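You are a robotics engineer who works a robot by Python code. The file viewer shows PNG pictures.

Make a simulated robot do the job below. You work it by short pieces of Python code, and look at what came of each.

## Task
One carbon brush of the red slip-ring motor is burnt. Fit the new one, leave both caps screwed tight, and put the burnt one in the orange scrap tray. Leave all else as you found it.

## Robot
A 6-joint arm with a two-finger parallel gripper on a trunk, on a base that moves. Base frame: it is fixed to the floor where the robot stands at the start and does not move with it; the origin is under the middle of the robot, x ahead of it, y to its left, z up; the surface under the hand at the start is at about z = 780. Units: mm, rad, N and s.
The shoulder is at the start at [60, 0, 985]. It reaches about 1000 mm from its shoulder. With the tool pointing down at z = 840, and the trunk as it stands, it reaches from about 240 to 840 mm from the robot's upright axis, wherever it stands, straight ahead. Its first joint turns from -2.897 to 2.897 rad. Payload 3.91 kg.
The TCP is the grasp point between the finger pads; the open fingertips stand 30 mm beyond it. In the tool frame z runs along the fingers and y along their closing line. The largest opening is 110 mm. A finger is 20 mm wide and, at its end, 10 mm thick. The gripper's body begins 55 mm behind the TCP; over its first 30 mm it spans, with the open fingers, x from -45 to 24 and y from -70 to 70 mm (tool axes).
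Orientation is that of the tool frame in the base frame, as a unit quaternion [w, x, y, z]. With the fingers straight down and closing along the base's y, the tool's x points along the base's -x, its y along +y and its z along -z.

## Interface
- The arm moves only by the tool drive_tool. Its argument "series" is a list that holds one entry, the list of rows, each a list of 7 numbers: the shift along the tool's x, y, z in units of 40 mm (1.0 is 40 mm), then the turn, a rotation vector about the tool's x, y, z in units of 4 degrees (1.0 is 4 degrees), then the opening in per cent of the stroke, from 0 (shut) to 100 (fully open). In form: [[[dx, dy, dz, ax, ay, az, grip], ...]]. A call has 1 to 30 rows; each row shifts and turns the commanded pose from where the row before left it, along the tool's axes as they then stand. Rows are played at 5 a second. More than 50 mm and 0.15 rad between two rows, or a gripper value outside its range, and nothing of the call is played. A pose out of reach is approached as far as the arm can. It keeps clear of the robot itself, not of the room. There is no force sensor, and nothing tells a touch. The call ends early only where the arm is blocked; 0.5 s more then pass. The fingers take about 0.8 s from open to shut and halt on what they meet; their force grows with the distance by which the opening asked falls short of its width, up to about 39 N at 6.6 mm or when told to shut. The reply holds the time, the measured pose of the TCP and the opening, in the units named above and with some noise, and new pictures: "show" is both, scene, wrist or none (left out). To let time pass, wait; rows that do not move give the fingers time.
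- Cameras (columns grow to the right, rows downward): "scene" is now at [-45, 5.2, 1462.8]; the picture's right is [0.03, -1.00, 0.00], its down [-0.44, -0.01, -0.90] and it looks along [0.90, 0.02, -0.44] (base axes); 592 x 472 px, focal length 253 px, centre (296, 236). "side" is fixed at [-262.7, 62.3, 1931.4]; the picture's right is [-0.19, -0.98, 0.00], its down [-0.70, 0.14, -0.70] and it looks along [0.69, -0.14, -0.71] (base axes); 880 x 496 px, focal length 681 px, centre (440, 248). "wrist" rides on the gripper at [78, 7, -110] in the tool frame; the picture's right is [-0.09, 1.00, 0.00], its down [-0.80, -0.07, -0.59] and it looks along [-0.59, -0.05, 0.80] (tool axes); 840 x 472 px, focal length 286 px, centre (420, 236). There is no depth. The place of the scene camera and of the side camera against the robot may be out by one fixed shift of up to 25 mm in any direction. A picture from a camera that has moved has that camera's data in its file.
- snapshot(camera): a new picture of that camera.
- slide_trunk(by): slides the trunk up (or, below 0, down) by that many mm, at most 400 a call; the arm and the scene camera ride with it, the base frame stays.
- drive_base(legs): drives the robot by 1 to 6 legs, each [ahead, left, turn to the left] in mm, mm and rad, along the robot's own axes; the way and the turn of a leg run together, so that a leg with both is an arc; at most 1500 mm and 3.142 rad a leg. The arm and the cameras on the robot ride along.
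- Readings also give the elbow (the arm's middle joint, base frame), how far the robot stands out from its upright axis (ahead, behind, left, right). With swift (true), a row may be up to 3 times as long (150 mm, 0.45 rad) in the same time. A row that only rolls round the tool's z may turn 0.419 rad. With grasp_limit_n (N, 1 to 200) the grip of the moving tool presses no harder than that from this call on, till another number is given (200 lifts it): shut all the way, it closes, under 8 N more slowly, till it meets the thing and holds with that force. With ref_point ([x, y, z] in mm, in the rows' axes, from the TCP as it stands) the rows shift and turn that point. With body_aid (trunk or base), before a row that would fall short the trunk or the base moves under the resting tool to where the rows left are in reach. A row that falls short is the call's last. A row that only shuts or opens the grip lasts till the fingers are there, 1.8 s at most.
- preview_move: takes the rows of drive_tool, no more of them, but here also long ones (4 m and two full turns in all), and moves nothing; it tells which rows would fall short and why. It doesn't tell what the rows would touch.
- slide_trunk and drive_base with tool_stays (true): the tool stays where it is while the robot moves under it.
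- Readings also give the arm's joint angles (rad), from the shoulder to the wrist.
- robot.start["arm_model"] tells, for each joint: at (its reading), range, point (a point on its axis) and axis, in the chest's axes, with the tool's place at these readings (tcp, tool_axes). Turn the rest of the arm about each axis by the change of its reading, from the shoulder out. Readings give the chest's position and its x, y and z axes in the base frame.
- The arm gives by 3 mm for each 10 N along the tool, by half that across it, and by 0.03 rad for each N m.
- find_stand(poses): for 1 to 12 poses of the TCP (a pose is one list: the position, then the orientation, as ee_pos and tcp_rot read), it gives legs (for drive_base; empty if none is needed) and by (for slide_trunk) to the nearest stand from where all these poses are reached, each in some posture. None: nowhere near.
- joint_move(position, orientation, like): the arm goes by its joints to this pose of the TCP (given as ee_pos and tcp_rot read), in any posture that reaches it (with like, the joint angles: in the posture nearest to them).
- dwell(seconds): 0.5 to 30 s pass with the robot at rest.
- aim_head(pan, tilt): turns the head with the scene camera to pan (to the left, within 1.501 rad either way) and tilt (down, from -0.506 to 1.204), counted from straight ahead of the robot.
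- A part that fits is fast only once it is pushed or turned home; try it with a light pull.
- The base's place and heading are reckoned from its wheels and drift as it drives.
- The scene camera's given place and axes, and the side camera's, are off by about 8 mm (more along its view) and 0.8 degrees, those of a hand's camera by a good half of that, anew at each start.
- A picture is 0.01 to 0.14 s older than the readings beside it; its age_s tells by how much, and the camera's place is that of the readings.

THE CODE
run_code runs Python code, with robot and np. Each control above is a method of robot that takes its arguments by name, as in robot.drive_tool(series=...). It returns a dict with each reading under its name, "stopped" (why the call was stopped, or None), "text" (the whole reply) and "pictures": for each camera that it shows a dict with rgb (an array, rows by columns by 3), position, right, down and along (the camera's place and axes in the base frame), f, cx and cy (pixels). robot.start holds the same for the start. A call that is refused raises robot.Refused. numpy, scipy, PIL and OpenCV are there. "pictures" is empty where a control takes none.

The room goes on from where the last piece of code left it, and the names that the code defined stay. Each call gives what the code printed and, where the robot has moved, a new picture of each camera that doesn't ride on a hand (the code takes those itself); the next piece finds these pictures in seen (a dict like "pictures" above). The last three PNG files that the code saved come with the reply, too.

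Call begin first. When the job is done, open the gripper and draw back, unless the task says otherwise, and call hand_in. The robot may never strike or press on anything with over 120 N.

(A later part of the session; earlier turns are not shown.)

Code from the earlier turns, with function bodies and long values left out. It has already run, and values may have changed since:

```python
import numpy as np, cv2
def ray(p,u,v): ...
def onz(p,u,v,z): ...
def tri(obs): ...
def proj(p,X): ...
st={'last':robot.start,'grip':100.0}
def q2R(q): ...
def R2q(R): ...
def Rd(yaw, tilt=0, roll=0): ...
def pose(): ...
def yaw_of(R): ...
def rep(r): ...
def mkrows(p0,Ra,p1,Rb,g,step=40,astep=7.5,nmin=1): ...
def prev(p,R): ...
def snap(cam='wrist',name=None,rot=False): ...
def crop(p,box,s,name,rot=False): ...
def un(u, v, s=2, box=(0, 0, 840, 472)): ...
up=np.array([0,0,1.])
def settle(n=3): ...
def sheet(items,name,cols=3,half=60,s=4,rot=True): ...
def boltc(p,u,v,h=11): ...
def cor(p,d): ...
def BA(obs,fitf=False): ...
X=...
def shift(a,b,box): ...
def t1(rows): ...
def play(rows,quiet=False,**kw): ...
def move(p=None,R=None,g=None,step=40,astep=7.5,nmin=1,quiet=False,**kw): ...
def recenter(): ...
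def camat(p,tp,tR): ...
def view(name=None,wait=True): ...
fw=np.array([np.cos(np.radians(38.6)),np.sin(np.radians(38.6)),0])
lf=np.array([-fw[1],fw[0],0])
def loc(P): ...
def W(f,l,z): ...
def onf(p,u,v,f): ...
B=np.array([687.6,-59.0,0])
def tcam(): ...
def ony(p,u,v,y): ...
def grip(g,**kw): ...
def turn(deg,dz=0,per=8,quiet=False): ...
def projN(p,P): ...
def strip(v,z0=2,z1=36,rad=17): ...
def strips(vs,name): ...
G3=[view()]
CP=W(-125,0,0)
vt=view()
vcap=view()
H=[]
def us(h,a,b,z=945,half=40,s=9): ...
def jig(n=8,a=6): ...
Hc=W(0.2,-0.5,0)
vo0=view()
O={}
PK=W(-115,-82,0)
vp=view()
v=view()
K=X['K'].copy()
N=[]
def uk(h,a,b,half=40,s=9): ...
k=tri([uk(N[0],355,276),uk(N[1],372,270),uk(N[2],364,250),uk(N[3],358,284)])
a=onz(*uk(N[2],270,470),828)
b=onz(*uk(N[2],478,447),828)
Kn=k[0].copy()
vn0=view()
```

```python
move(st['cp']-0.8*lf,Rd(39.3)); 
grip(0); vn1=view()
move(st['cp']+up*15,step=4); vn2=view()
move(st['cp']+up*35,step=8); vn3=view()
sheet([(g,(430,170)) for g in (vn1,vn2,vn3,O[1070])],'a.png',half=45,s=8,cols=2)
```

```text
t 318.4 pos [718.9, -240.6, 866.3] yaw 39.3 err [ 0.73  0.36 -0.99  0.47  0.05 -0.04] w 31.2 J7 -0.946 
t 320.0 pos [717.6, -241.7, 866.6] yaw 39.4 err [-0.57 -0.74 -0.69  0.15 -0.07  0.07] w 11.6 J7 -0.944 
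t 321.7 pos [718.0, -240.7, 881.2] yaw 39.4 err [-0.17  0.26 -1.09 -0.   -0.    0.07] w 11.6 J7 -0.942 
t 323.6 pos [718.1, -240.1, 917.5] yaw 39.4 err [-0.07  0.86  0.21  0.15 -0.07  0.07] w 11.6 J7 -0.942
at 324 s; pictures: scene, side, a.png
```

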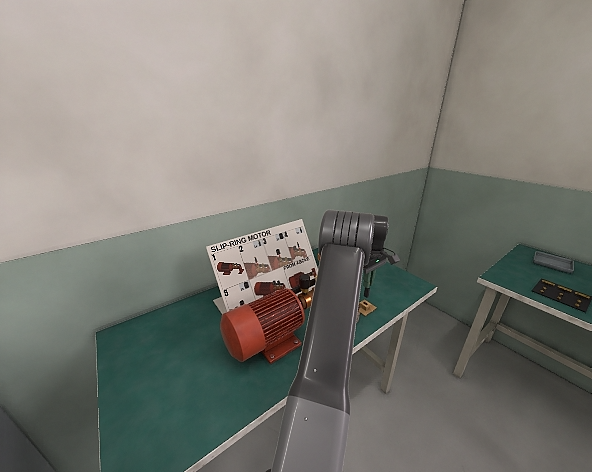

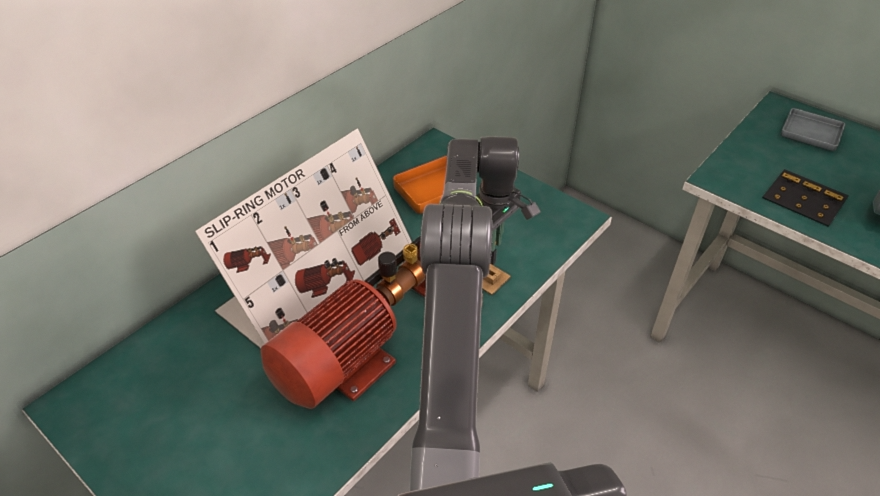

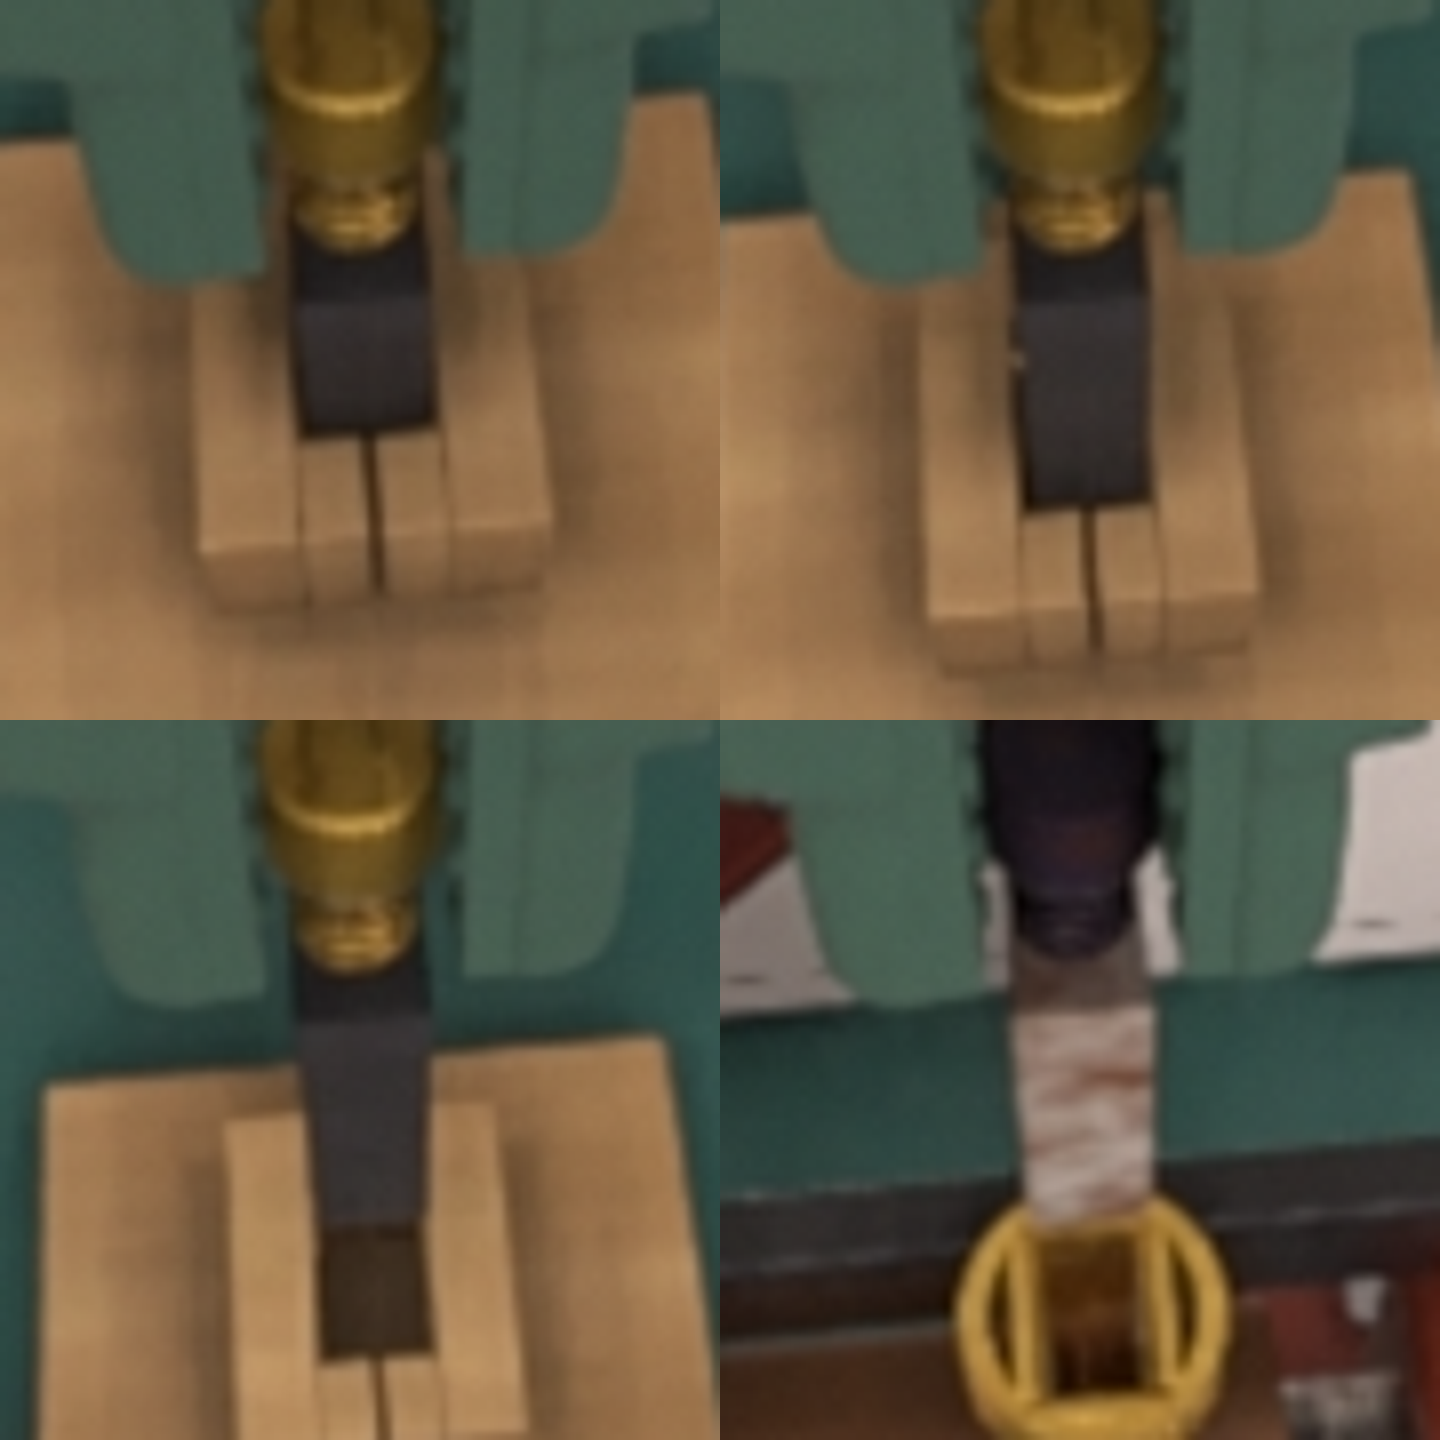

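```python
move(st['cp']*[1,1,0]+up*1060,step=30)
move(Hc+up*1060,Rd(38.6),step=30)
move(Hc+up*1040,step=8); n1=view()
move(Hc+up*1026,step=4); n2=view()
print(shift(O[1040],n1,(370,105,470,148)),shift(O[1026],n2,(370,105,470,148)))
sheet([(g,(430,160)) for g in (O[1040],n1,O[1026],n2)],'a.png',half=35,s=10,cols=2)
```

```text
t 325.5 pos [719.4, -239.3, 1059.9] yaw 39.4 err [ 1.23  1.66 -0.1   0.15 -0.07  0.07] w 11.6 J7 -0.942 
t 327.5 pos [687.4, -57.0, 1059.4] yaw 38.3 err [-0.67  2.27 -0.6   0.22  0.08 -0.32] w 11.6 J7 -0.658 
t 329.2 pos [688.6, -59.4, 1038.8] yaw 38.4 err [ 0.53 -0.13 -1.2  -0.04  0.11 -0.17] w 11.6 J7 -0.663 
t 330.9 pos [688.5, -59.2, 1024.9] yaw 38.4 err [ 0.43  0.07 -1.1  -0.04  0.11 -0.17] w 11.6 J7 -0.663 
[-0.17  0.2 ] [-0.1   0.09]
at 331 s; pictures: scene, side, a.png
```

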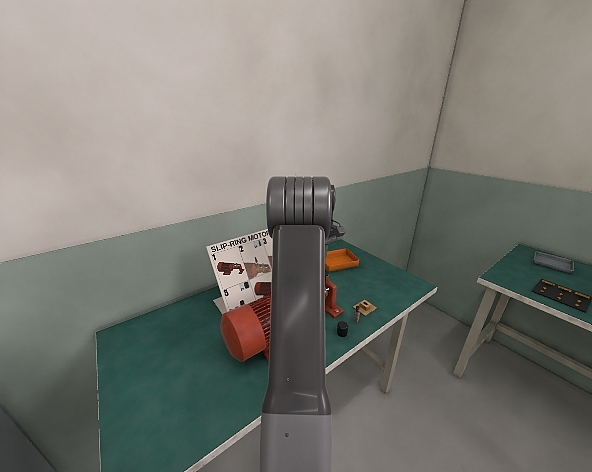

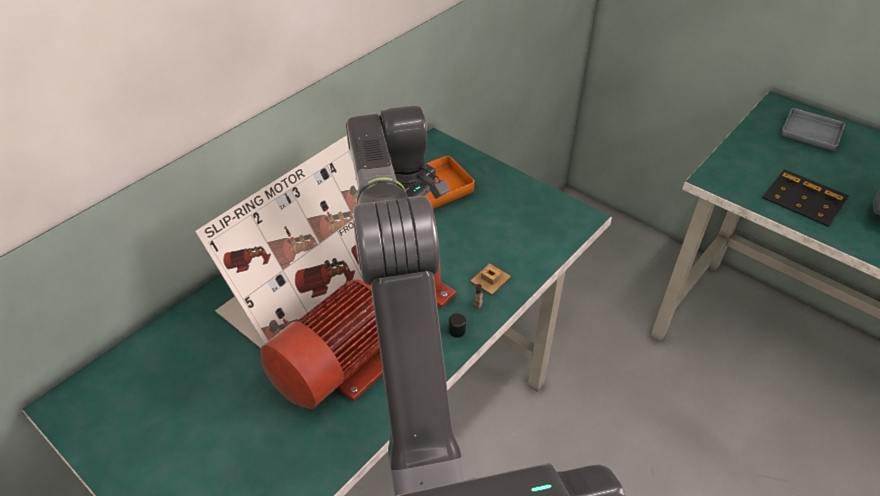

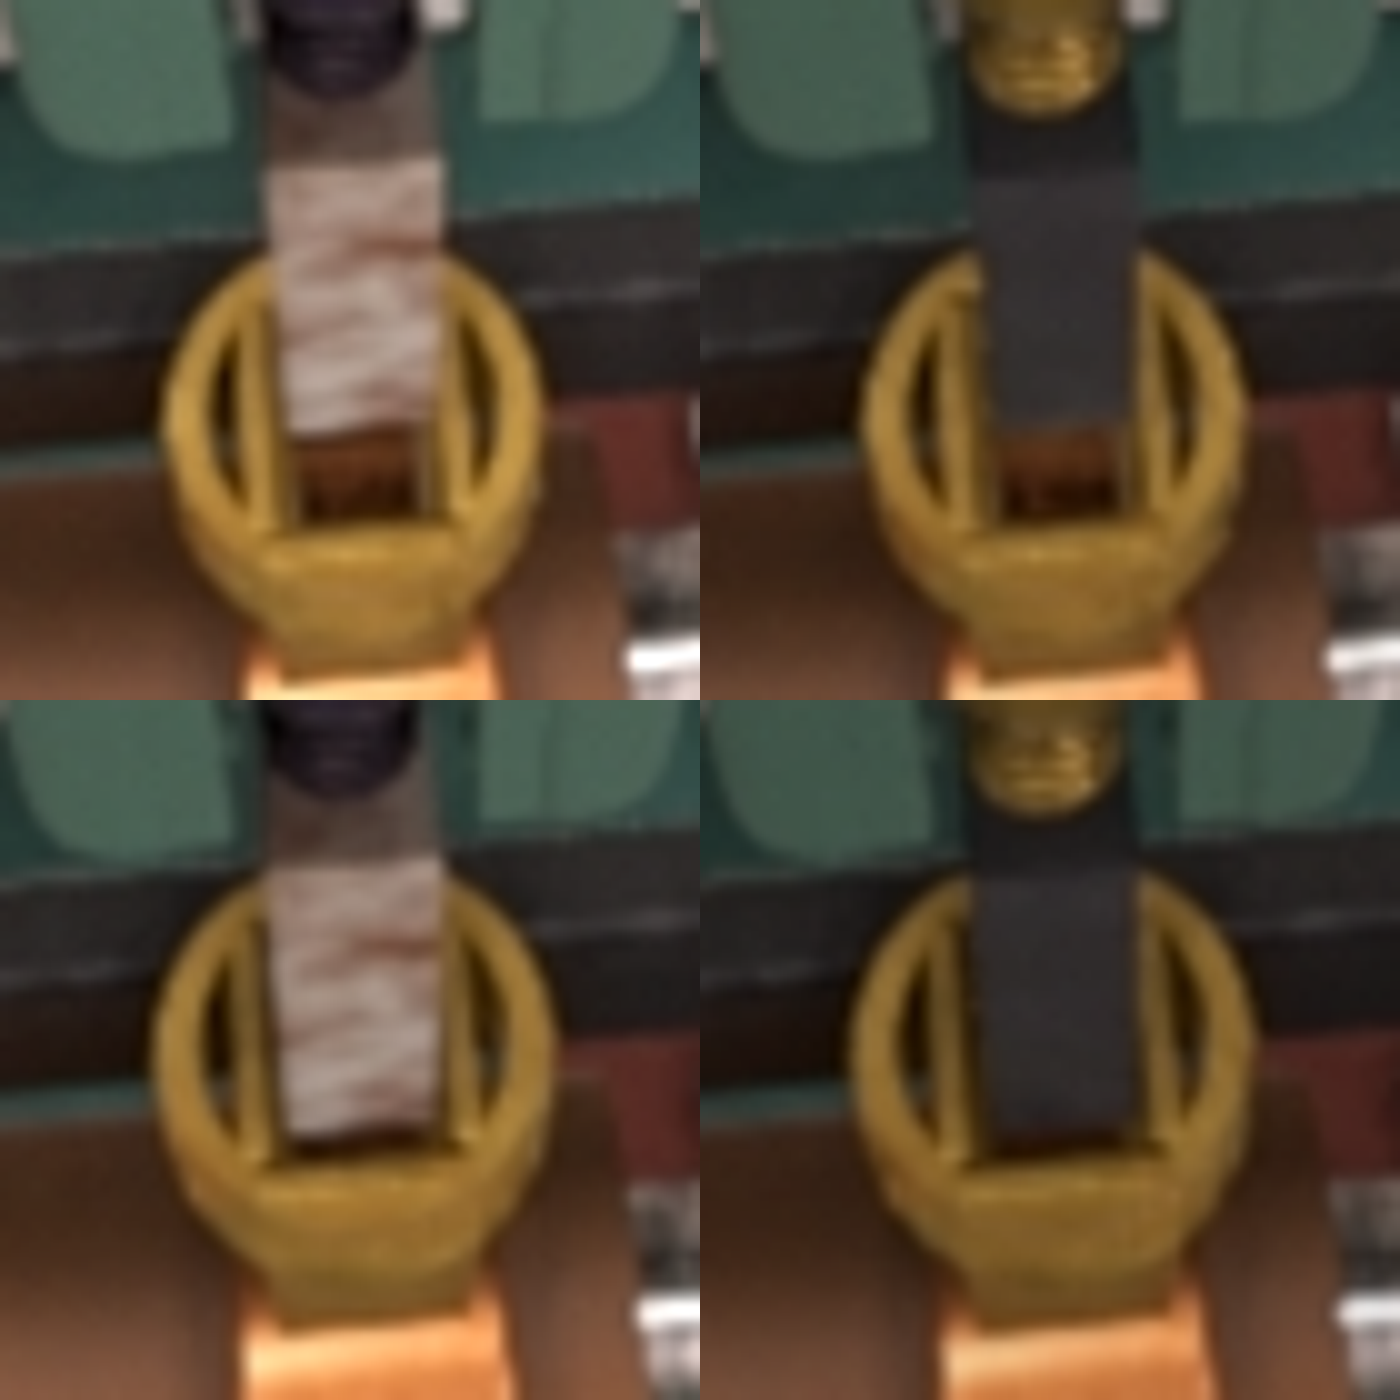

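```python
ok=True; I=[]
for z in (1023,1020,1017,1014,1010,1003,995,987,981):
    move(Hc+up*z,step=3,quiet=True); b=view(); I.append(b)
    s=shift(n2,b,(418,178,446,208)); lag=st['last']['ee_pos'][2]-z
    print(z,st['last']['ee_pos'],s)
    if lag>2.6 or np.linalg.norm(s)>1.2: ok=False;break
print(ok)
sheet([(g,(430,165)) for g in I],'a.png',half=45,s=5,cols=3)
```

```text
1023 [688.2, -58.4, 1022.8] [0.1  0.16]
1020 [687.0, -58.9, 1018.9] [0.14 0.23]
1017 [688.9, -60.2, 1015.9] [0.09 0.14]
1014 [688.3, -59.6, 1012.3] [0.08 0.05]
1010 [688.3, -59.4, 1009.7] [0.14 0.02]
1003 [686.8, -59.6, 1002.1] [0.05 0.02]
995 [687.9, -59.3, 994.4] [ 0.05 -0.04]
987 [688.2, -59.3, 986.2] [ 0.05 -0.05]
981 [687.6, -59.1, 980.0] [-0.05  0.14]
True
at 342 s; pictures: scene, side, a.png
```

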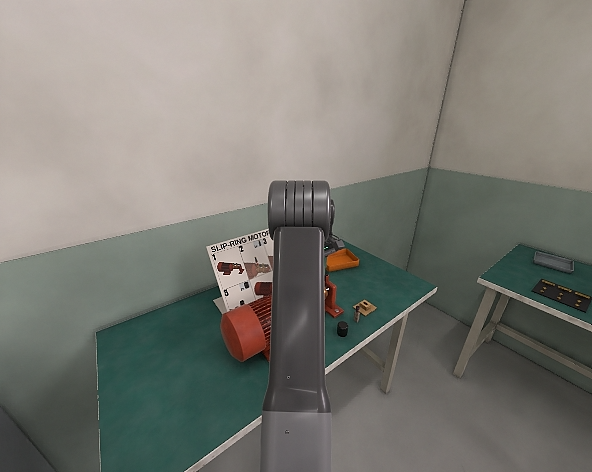

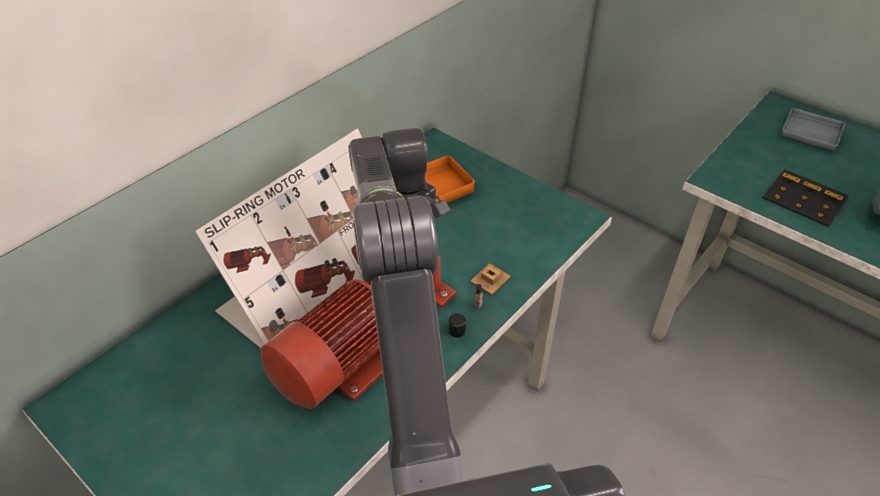

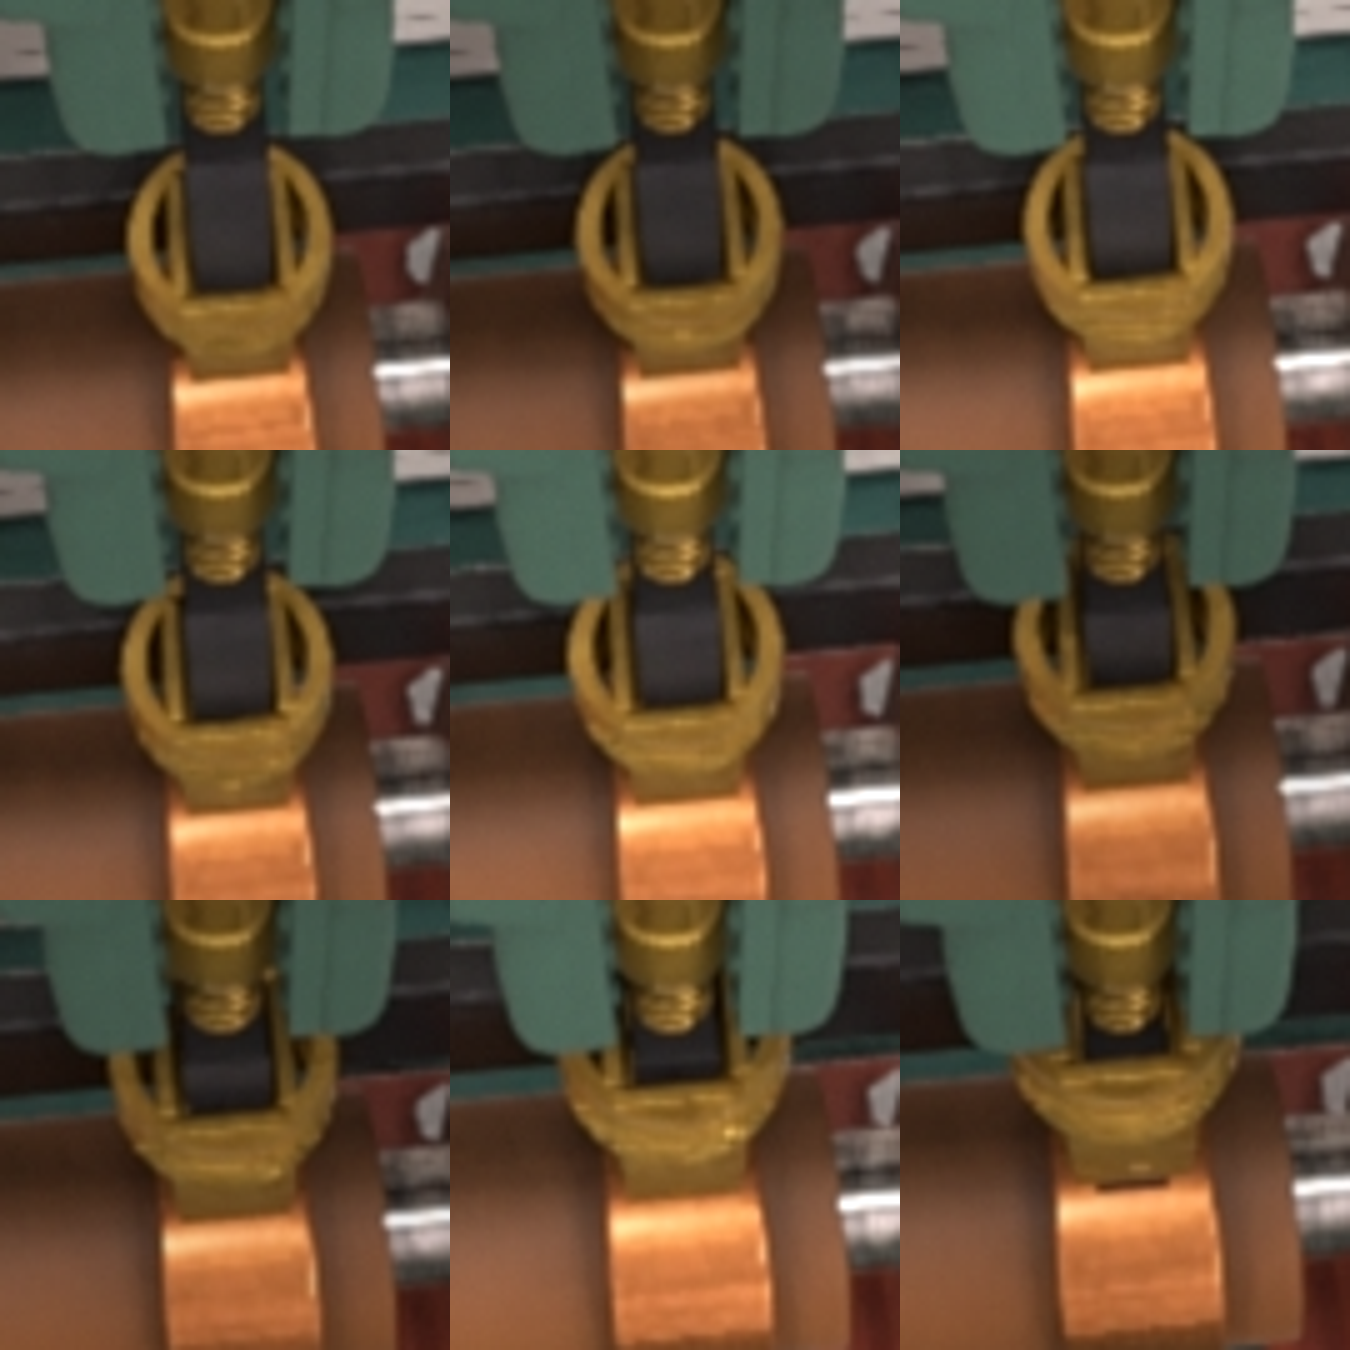

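```python
for z in (979.5,978.5,977.5):
    move(Hc+up*z); b=view()
move(Hc+up*978.2,quiet=True)
play([[0,0,0,0,0,0,g] for g in (8,12,16,20,25,25)]); st['grip']=25; vn5=view()
move(B+up*1005,step=10); vn6=view()
sheet([(g,(432,185)) for g in (vo0,vn5)]+[(g,(430,165)) for g in (H[0],vn6)],'a.png',half=45,s=8,cols=2)
```

```text
t 342.6 pos [687.6, -59.1, 979.9] yaw 38.3 err [-0.47  0.17  0.4   0.15 -0.07 -0.32] w 11.6 J7 -0.663 
t 343.3 pos [687.6, -59.1, 979.8] yaw 38.3 err [-0.47  0.17  1.3   0.15 -0.07 -0.32] w 11.6 J7 -0.663 
t 344.1 pos [687.6, -59.1, 979.8] yaw 38.5 err [-0.47  0.17  2.3   0.11  0.04 -0.06] w 11.6 J7 -0.663 
t 346.9 pos [687.1, -60.0, 977.6] yaw 38.5 err [-0.97 -0.73 -0.6   0.25 -0.03 -0.06] w 27.3 J7 -0.665 
t 348.4 pos [687.5, -59.8, 1005.9] yaw 38.5 err [-0.1  -0.8   0.9   0.15 -0.07 -0.06] w 27.3 J7 -0.663
at 349 s; pictures: scene, side, a.png
```

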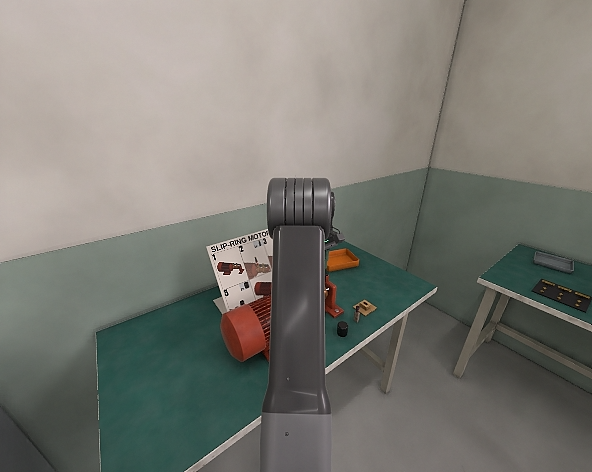

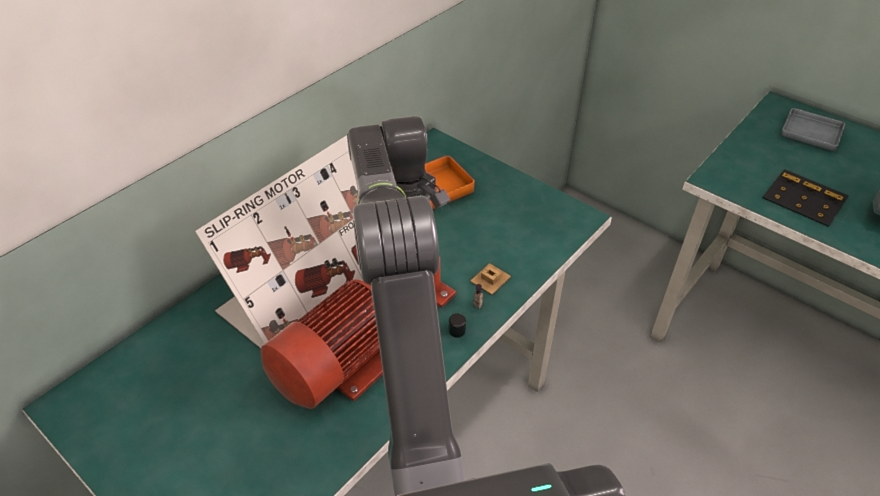

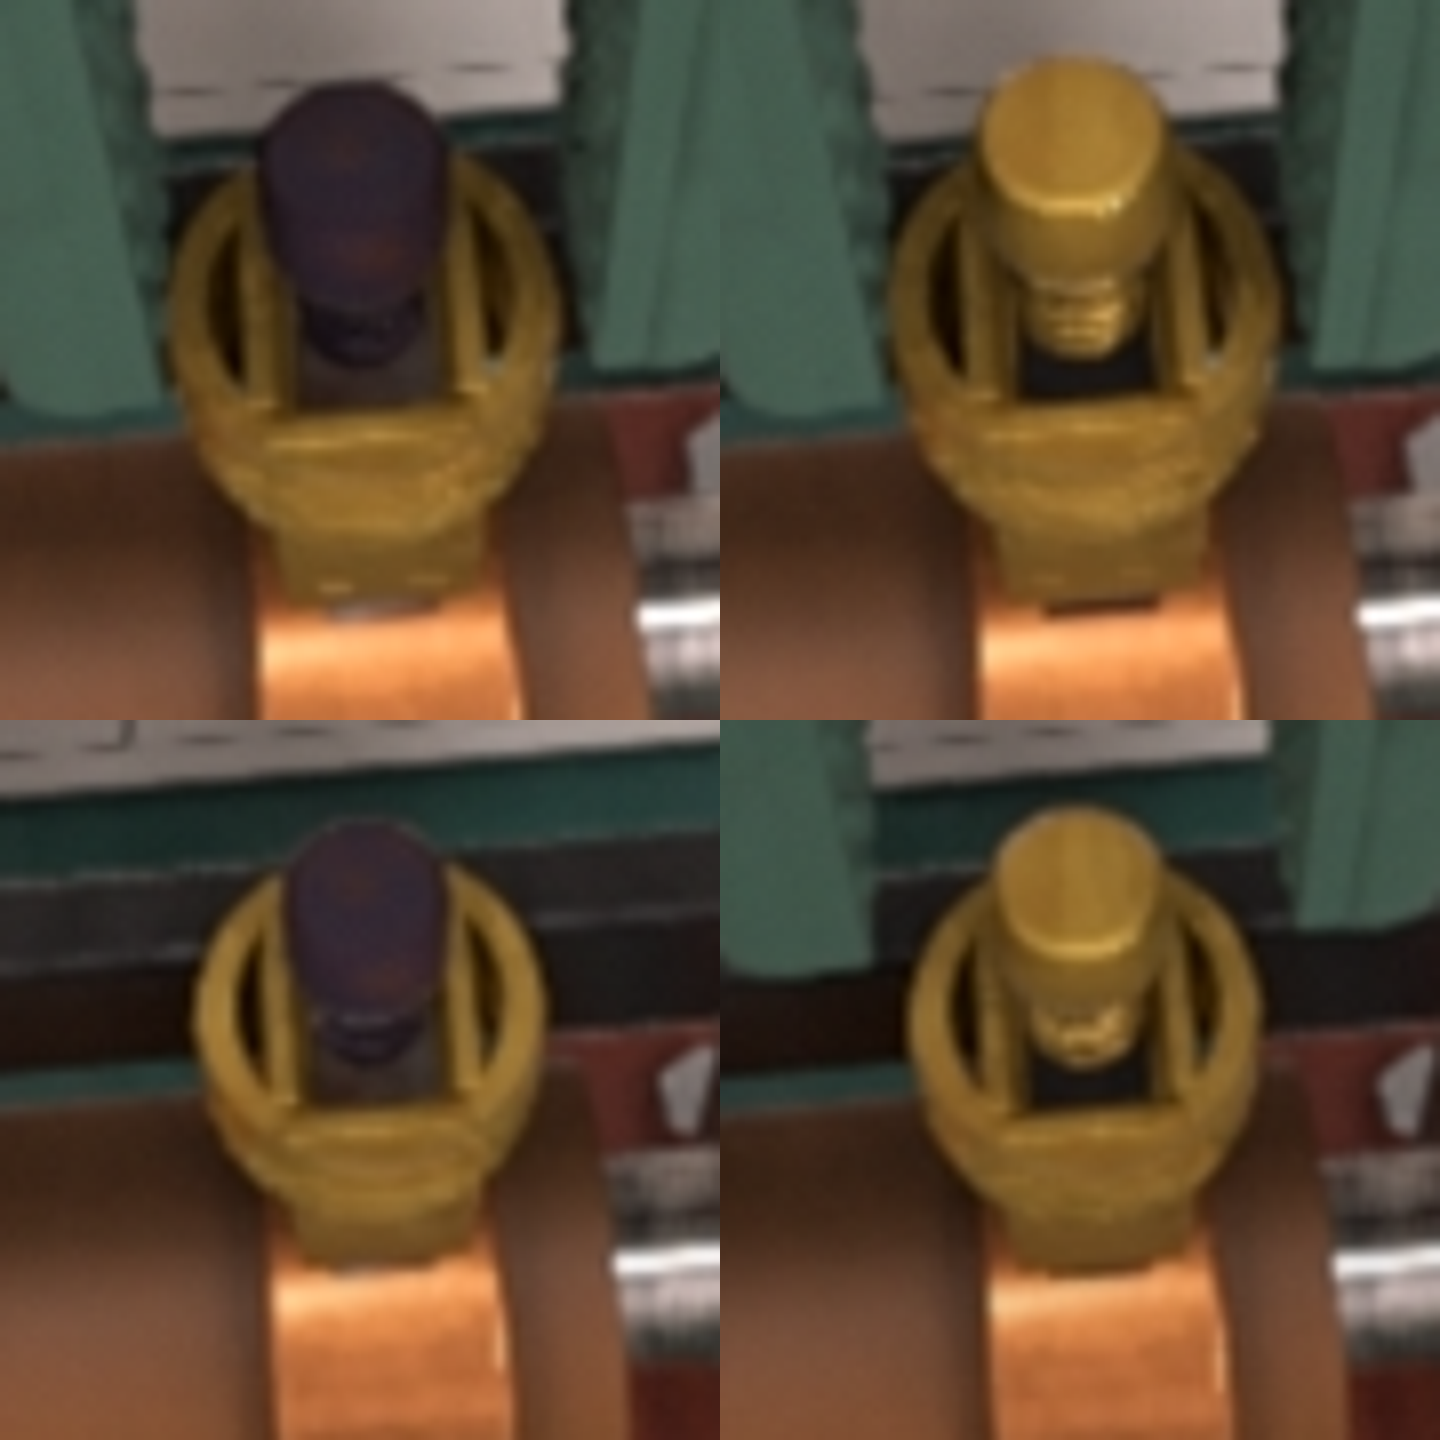

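```python
move(B+up*1030,g=46,grasp_limit_n=200)
move(CP+up*1030); move(CP+up*860,step=30)
move(CP+up*818.5,step=8); v=view()
print(shift(vcap,v,(400,165,470,262)))
sheet([(g,(432,205)) for g in (vcap,v)],'a.png',half=70,s=5,cols=2)
```

```text
t 349.7 pos [686.7, -57.5, 1028.6] yaw 38.5 err [-0.9   1.5  -1.4   0.11  0.04 -0.06] w 50.9 J7 -0.661 
t 351.0 pos [588.8, -137.1, 1029.0] yaw 38.5 err [-1.11 -0.12 -1.    0.29 -0.14 -0.06] w 50.9 J7 -0.81 
t 352.6 pos [589.0, -136.6, 859.7] yaw 38.4 err [-0.91  0.38 -0.3   0.25 -0.03 -0.17] w 50.9 J7 -0.808 
t 354.0 pos [589.1, -137.7, 817.0] yaw 38.4 err [-0.81 -0.72 -1.5   0.25 -0.03 -0.17] w 50.9 J7 -0.81 
[-2.51  1.39]
at 355 s; pictures: scene, side, a.png
```

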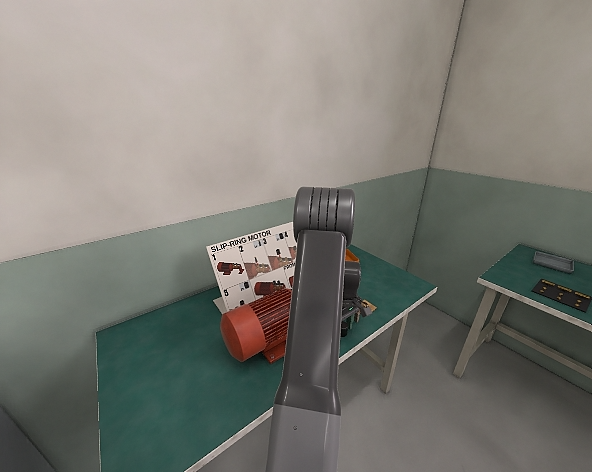

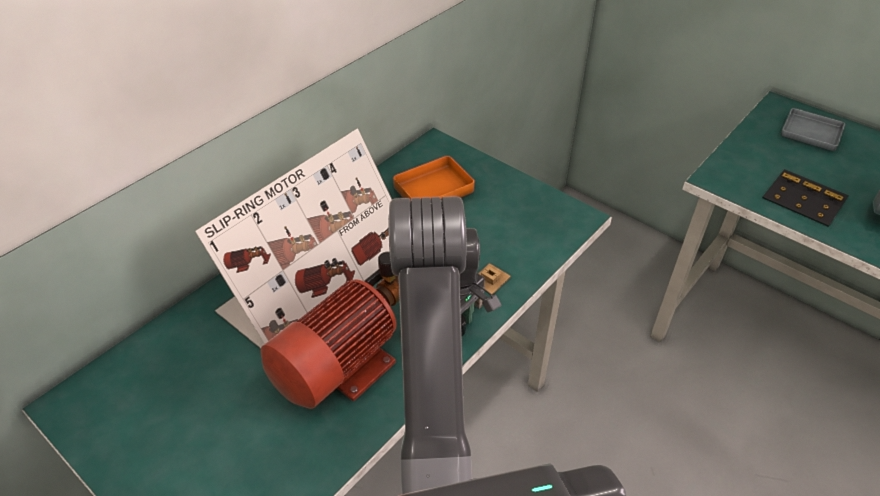

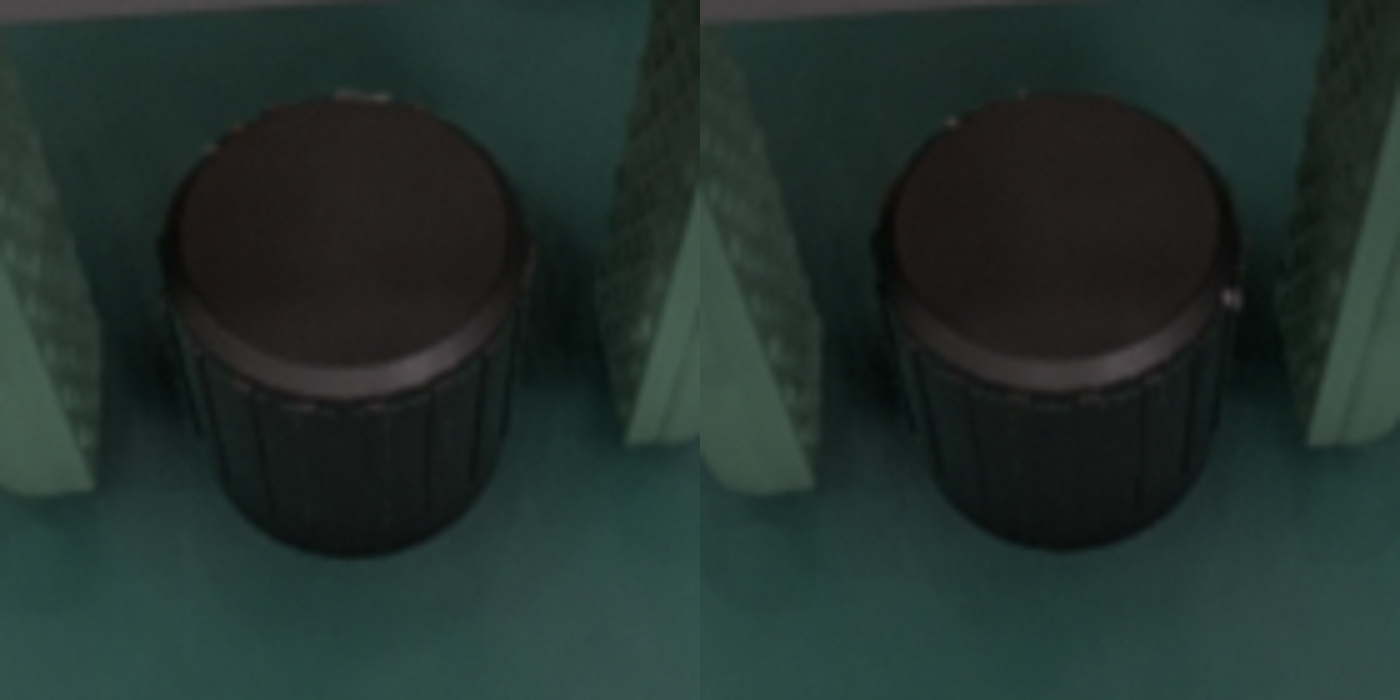

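```python
move(st['cp']+0.6*fw-0.7*lf); grip(0); 
move(CP+up*860,step=10); move(CP+up*1035,step=35); vh=view()
print('in-grip shift vs before',shift(vt,vh,(398,165,470,258)))
move(B+up*1035); st['log']=[]
move(B+up*1035,Rd(100),astep=8.2); move(B+up*1035,Rd(160),astep=8.2); jig(6,4); recenter()
move(B+up*1020,Rd(160),step=8); v=view()
sheet([(g,(432,195)) for g in (vt,vh,v)],'a.png',half=70,s=4,cols=3)
```

```text
t 355.2 pos [591.1, -136.9, 817.8] yaw 38.4 err [ 0.28  0.26 -0.7   0.15 -0.07 -0.17] w 50.9 J7 -0.81 
t 356.8 pos [592.0, -136.5, 818.4] yaw 38.4 err [ 1.18  0.66 -0.1   0.29  0.22 -0.17] w 33.5 J7 -0.808 
t 358.2 pos [590.7, -137.1, 858.2] yaw 38.4 err [ 0.79 -0.12 -1.8   0.29  0.22 -0.17] w 33.5 J7 -0.81 
t 359.8 pos [591.0, -136.5, 1034.5] yaw 38.4 err [ 1.09  0.48 -0.5   0.29  0.22 -0.17] w 33.5 J7 -0.806 
in-grip shift vs before [0.1  1.21]
t 361.5 pos [688.0, -57.5, 1034.4] yaw 38.4 err [ 0.4   1.5  -0.6   0.15 -0.07 -0.17] w 33.5 J7 -0.661 
t 363.5 pos [688.9, -60.0, 1033.2] yaw 100.0 err [ 1.3  -1.   -1.8   0.26 -0.22 -0.02] w 33.5 J7 -1.735 
t 365.5 pos [688.1, -59.1, 1034.2] yaw 160.1 err [ 0.5  -0.1  -0.8   0.29  0.3   0.08] w 33.5 J7 -2.786 
recenter 8 [ 0.3   0.43 -0.97  0.03  0.03 -0.01] sd [0.49 1.06 0.85 0.22 0.21 0.15]
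t 375.5 pos [687.7, -58.6, 1020.6] yaw 160.2 err [ 0.1   0.4   0.6  -0.11  0.02  0.19] w 33.5 J7 -2.784
at 376 s; pictures: scene, side, a.png
```

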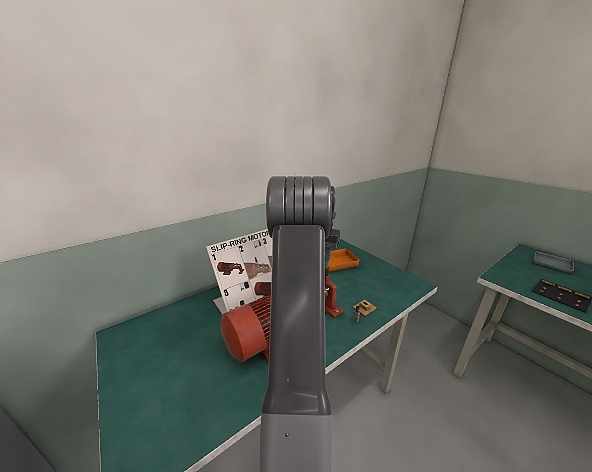

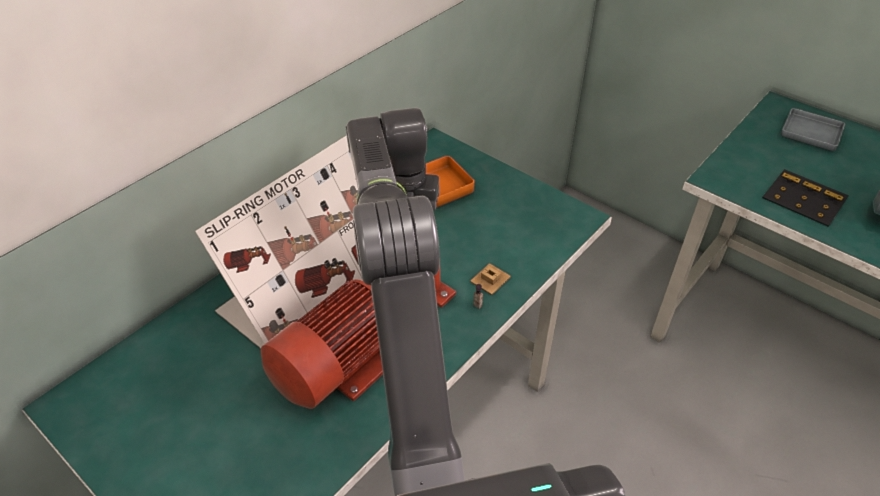

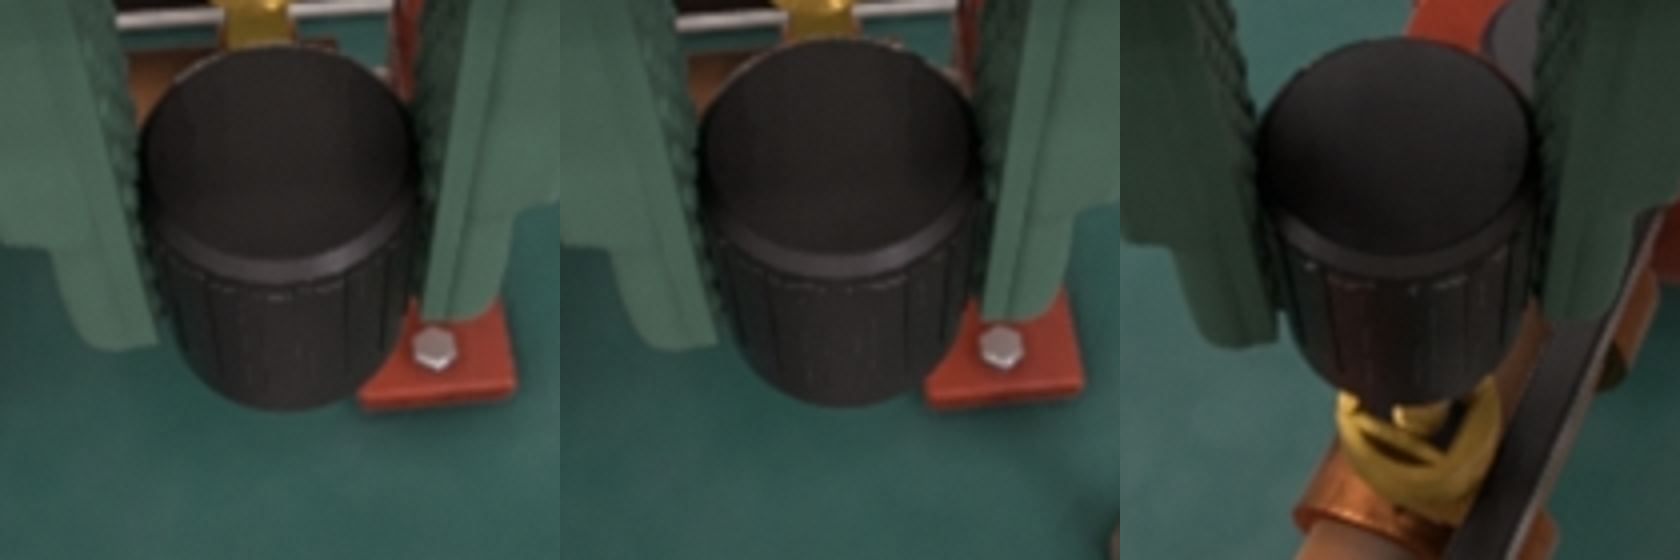

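```python
Bc2=np.array([687.8,-59.0,0])
move(Bc2+up*985,step=6); a=view(); I=[a]
for z in (982,980,978.5,977,975.5,974,972.5):
    move(Bc2+up*z,quiet=True); b=view(); I.append(b)
    s=shift(a,b,(400,85,480,150)); s2=shift(I[0],b,(405,170,460,250)); print(z,st['last']['ee_pos'],s,s2); a=b
    if abs(s[1])<0.3: break
sheet([(g,(432,180)) for g in (I[0],I[-1],G3[-1])],'a.png',half=80,s=3,cols=3)
```

```text
t 377.6 pos [687.6, -58.5, 986.5] yaw 160.2 err [-0.2   0.5   1.5  -0.11  0.02  0.19] w 33.5 J7 -2.782 
982 [685.6, -58.3, 982.9] [0.12 1.01] [ 0.05 -0.02]
980 [686.7, -59.6, 981.0] [-0.56  1.18] [ 0.09 -0.03]
978.5 [686.1, -59.3, 978.8] [-0.02  0.49] [ 0.11 -0.02]
977 [686.6, -59.9, 977.3] [0.12 0.66] [0.16 0.  ]
975.5 [686.8, -59.7, 976.1] [0.61 1.23] [0.33 0.09]
974 [689.1, -58.7, 974.6] [0.75 0.69] [ 0.16 -0.02]
972.5 [689.0, -58.7, 974.7] [0.11 0.06] [ 0.2  -0.03]
at 385 s; pictures: scene, side, a.png
```

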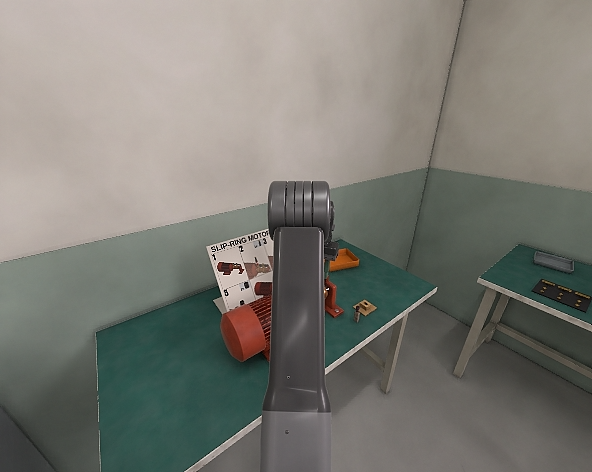

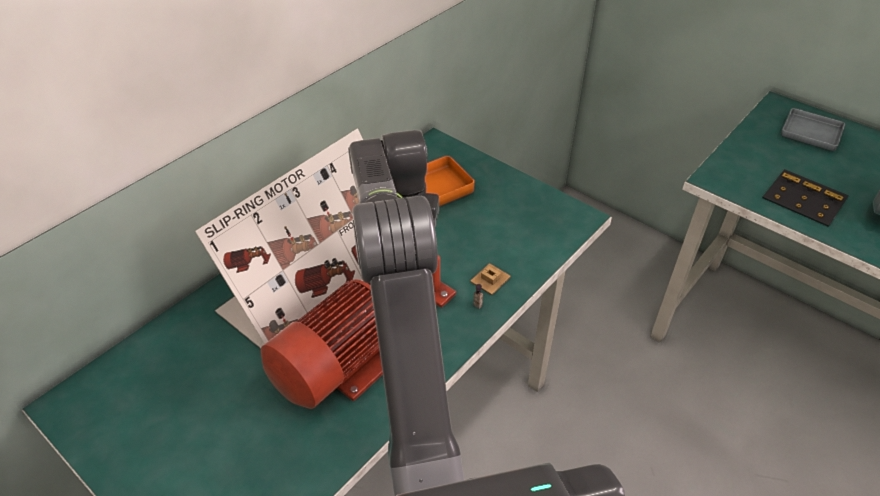

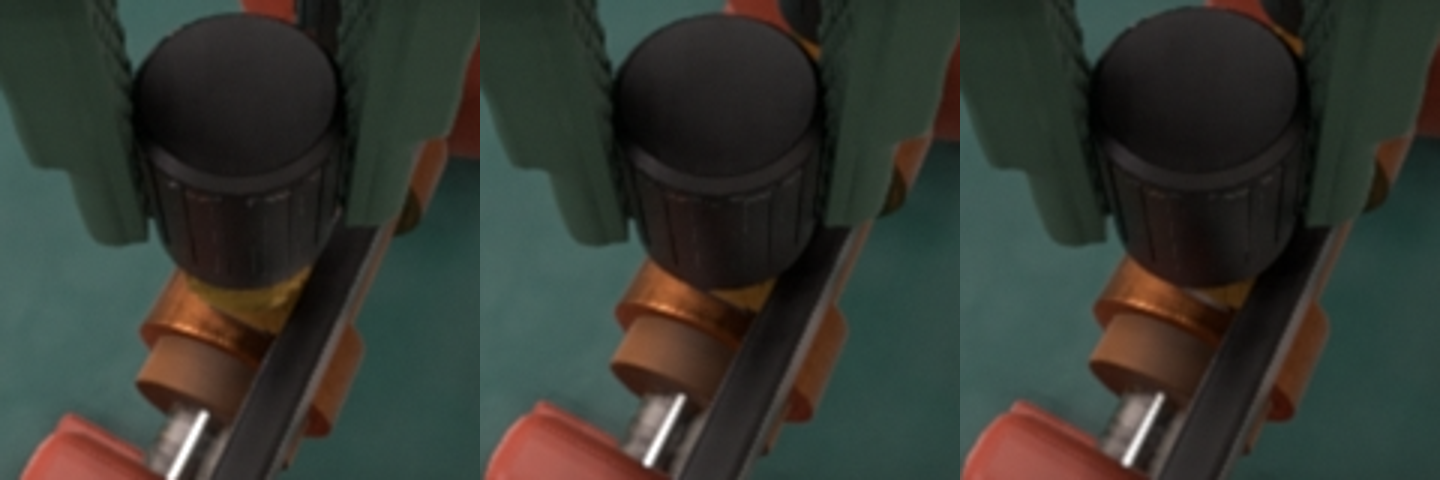

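```python
T=[view()]
for d in (37,43,57,63,57,63):
    turn(-d,-d/360*2,per=6); T.append(view())
strips(T,'a.png')
za=st['last']['ee_pos'][2]
r=play([[0,0,-5/40,0,0,0,0],[0,0,0,0,0,0,0]]); v=view(); print('pull',za,r['ee_pos'][2],shift(T[-1],v,(380,90,520,150)))
play([[0,0,3.5/40,0,0,0,0]])
```

```text
t 387.0 pos [689.0, -58.9, 974.5] yaw 123.4 err [ 1.2   0.1   2.21 -0.01 -0.26  0.38] w 33.5 J7 -2.143 
t 389.4 pos [688.8, -59.0, 974.2] yaw 80.3 err [ 1.    0.    2.14 -0.16  0.01  0.34] w 33.5 J7 -1.389 
t 392.3 pos [687.7, -59.0, 975.1] yaw 22.8 err [-0.1   0.    3.36 -0.16  0.2  -0.16] w 33.5 J7 -0.389 
t 395.3 pos [687.7, -58.7, 974.7] yaw -39.9 err [-0.1   0.3   3.31  0.08  0.22  0.12] w 33.5 J7 0.707 
t 398.0 pos [686.9, -58.8, 973.8] yaw -96.8 err [-0.9   0.2   2.73  0.25  0.07  0.19] w 33.5 J7 1.698 
t 401.0 pos [687.1, -59.0, 973.5] yaw -160.0 err [-0.7   0.    2.78  0.15 -0.21  0.04] w 33.5 J7 2.8 
t 402.0 pos [687.1, -59.0, 973.5] yaw -160.3 err [-0.7   0.   -2.22  0.15 -0.21 -0.3 ] w 33.5 J7 2.805 
pull 973.5 973.5 [ 0.11 -0.14]
t 402.9 pos [687.1, -59.0, 973.5] yaw -160.3 err [-0.7   0.    1.28  0.15 -0.21 -0.3 ] w 33.5 J7 2.805
at 403 s; pictures: scene, side, a.png
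```

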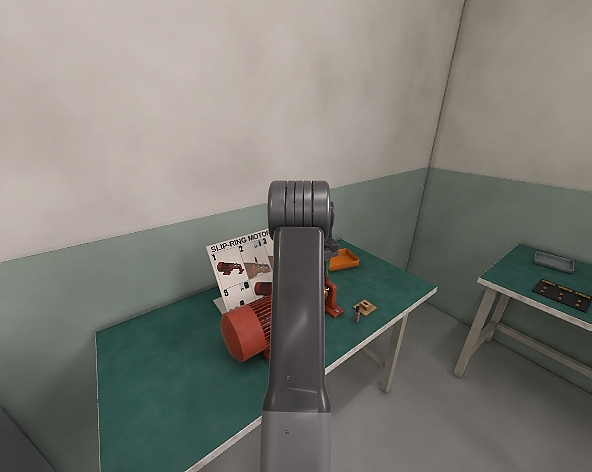

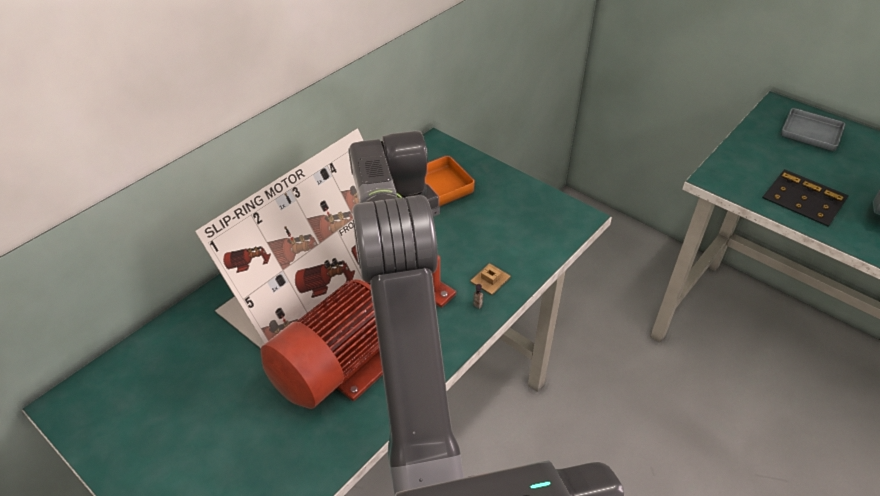

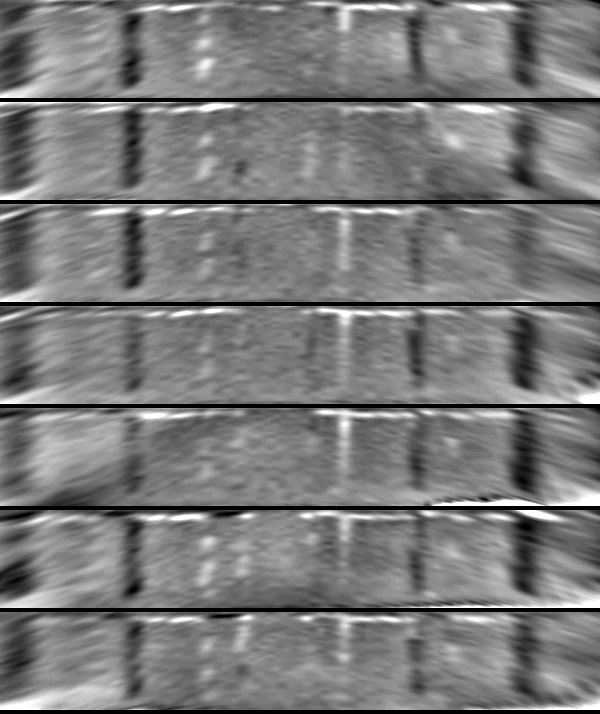

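```python
def rewind(z):
    grip(38,quiet=True); st['log']=[]
    turn(160,per=16,quiet=True); turn(160,per=16,quiet=True)
    print('rewound',st['log'])
    move(B+up*z,Rd(160)); grip(0)
TT=[]
for z in (973,971.5):
    rewind(z); T=[view()]
    for d in (67,83,77,93):
        turn(-d,-d/360*2,per=6); T.append(view())
    TT+=T
strips(TT,'a.png')
```

```text
rewound [array([-0.7 , -0.4 ,  2.18,  0.34, -0.  ,  0.11]), array([-0.4 , -0.2 ,  2.68,  0.02,  0.11,  0.19])]
t 409.3 pos [687.5, -58.6, 975.4] yaw 160.1 err [-0.1   0.4   2.4   0.    0.    0.08] w 41.7 J7 -2.782 
t 410.3 pos [688.4, -58.9, 974.8] yaw 160.1 err [0.8  0.1  1.8  0.   0.   0.08] w 33.9 J7 -2.782 
t 413.6 pos [688.5, -58.9, 974.5] yaw 93.1 err [0.9  0.1  1.87 0.24 0.09 0.08] w 33.9 J7 -1.614 
t 417.2 pos [688.5, -59.2, 974.4] yaw 9.6 err [ 0.9  -0.2   2.23  0.24 -0.09 -0.36] w 33.9 J7 -0.161 
t 421.0 pos [688.6, -59.2, 973.9] yaw -67.3 err [ 1.   -0.2   2.16 -0.   -0.   -0.32] w 33.8 J7 1.183 
t 425.1 pos [688.8, -59.6, 973.9] yaw -160.2 err [ 1.2  -0.6   2.68  0.23  0.04 -0.19] w 33.8 J7 2.805 
rewound [array([ 0.2 , -0.6 ,  5.88,  0.23,  0.23,  0.  ]), array([-0.2 , -0.3 ,  5.18, -0.11,  0.02,  0.19])]
t 432.1 pos [687.4, -59.3, 976.5] yaw 160.0 err [-0.2  -0.3   5.   -0.11  0.02 -0.04] w 41.7 J7 -2.782 
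t 433.1 pos [686.7, -58.4, 976.0] yaw 160.0 err [-0.9   0.6   4.5   0.02  0.11 -0.04] w 33.6 J7 -2.782 
t 436.4 pos [687.1, -58.1, 975.6] yaw 93.2 err [-0.5   0.9   4.47  0.25 -0.07  0.24] w 33.6 J7 -1.618 
t 440.0 pos [688.5, -59.2, 974.7] yaw 10.1 err [ 0.9  -0.2   4.03  0.12 -0.1   0.1 ] w 33.6 J7 -0.168 
t 443.4 pos [688.5, -59.8, 973.7] yaw -66.9 err [ 0.9  -0.8   3.46 -0.13 -0.19  0.1 ] w 33.6 J7 1.178 
t 447.9 pos [687.0, -58.6, 974.8] yaw -160.0 err [-0.6   0.4   5.08 -0.15  0.21  0.04] w 33.6 J7 2.801
at 448 s; pictures: scene, side, a.png
```

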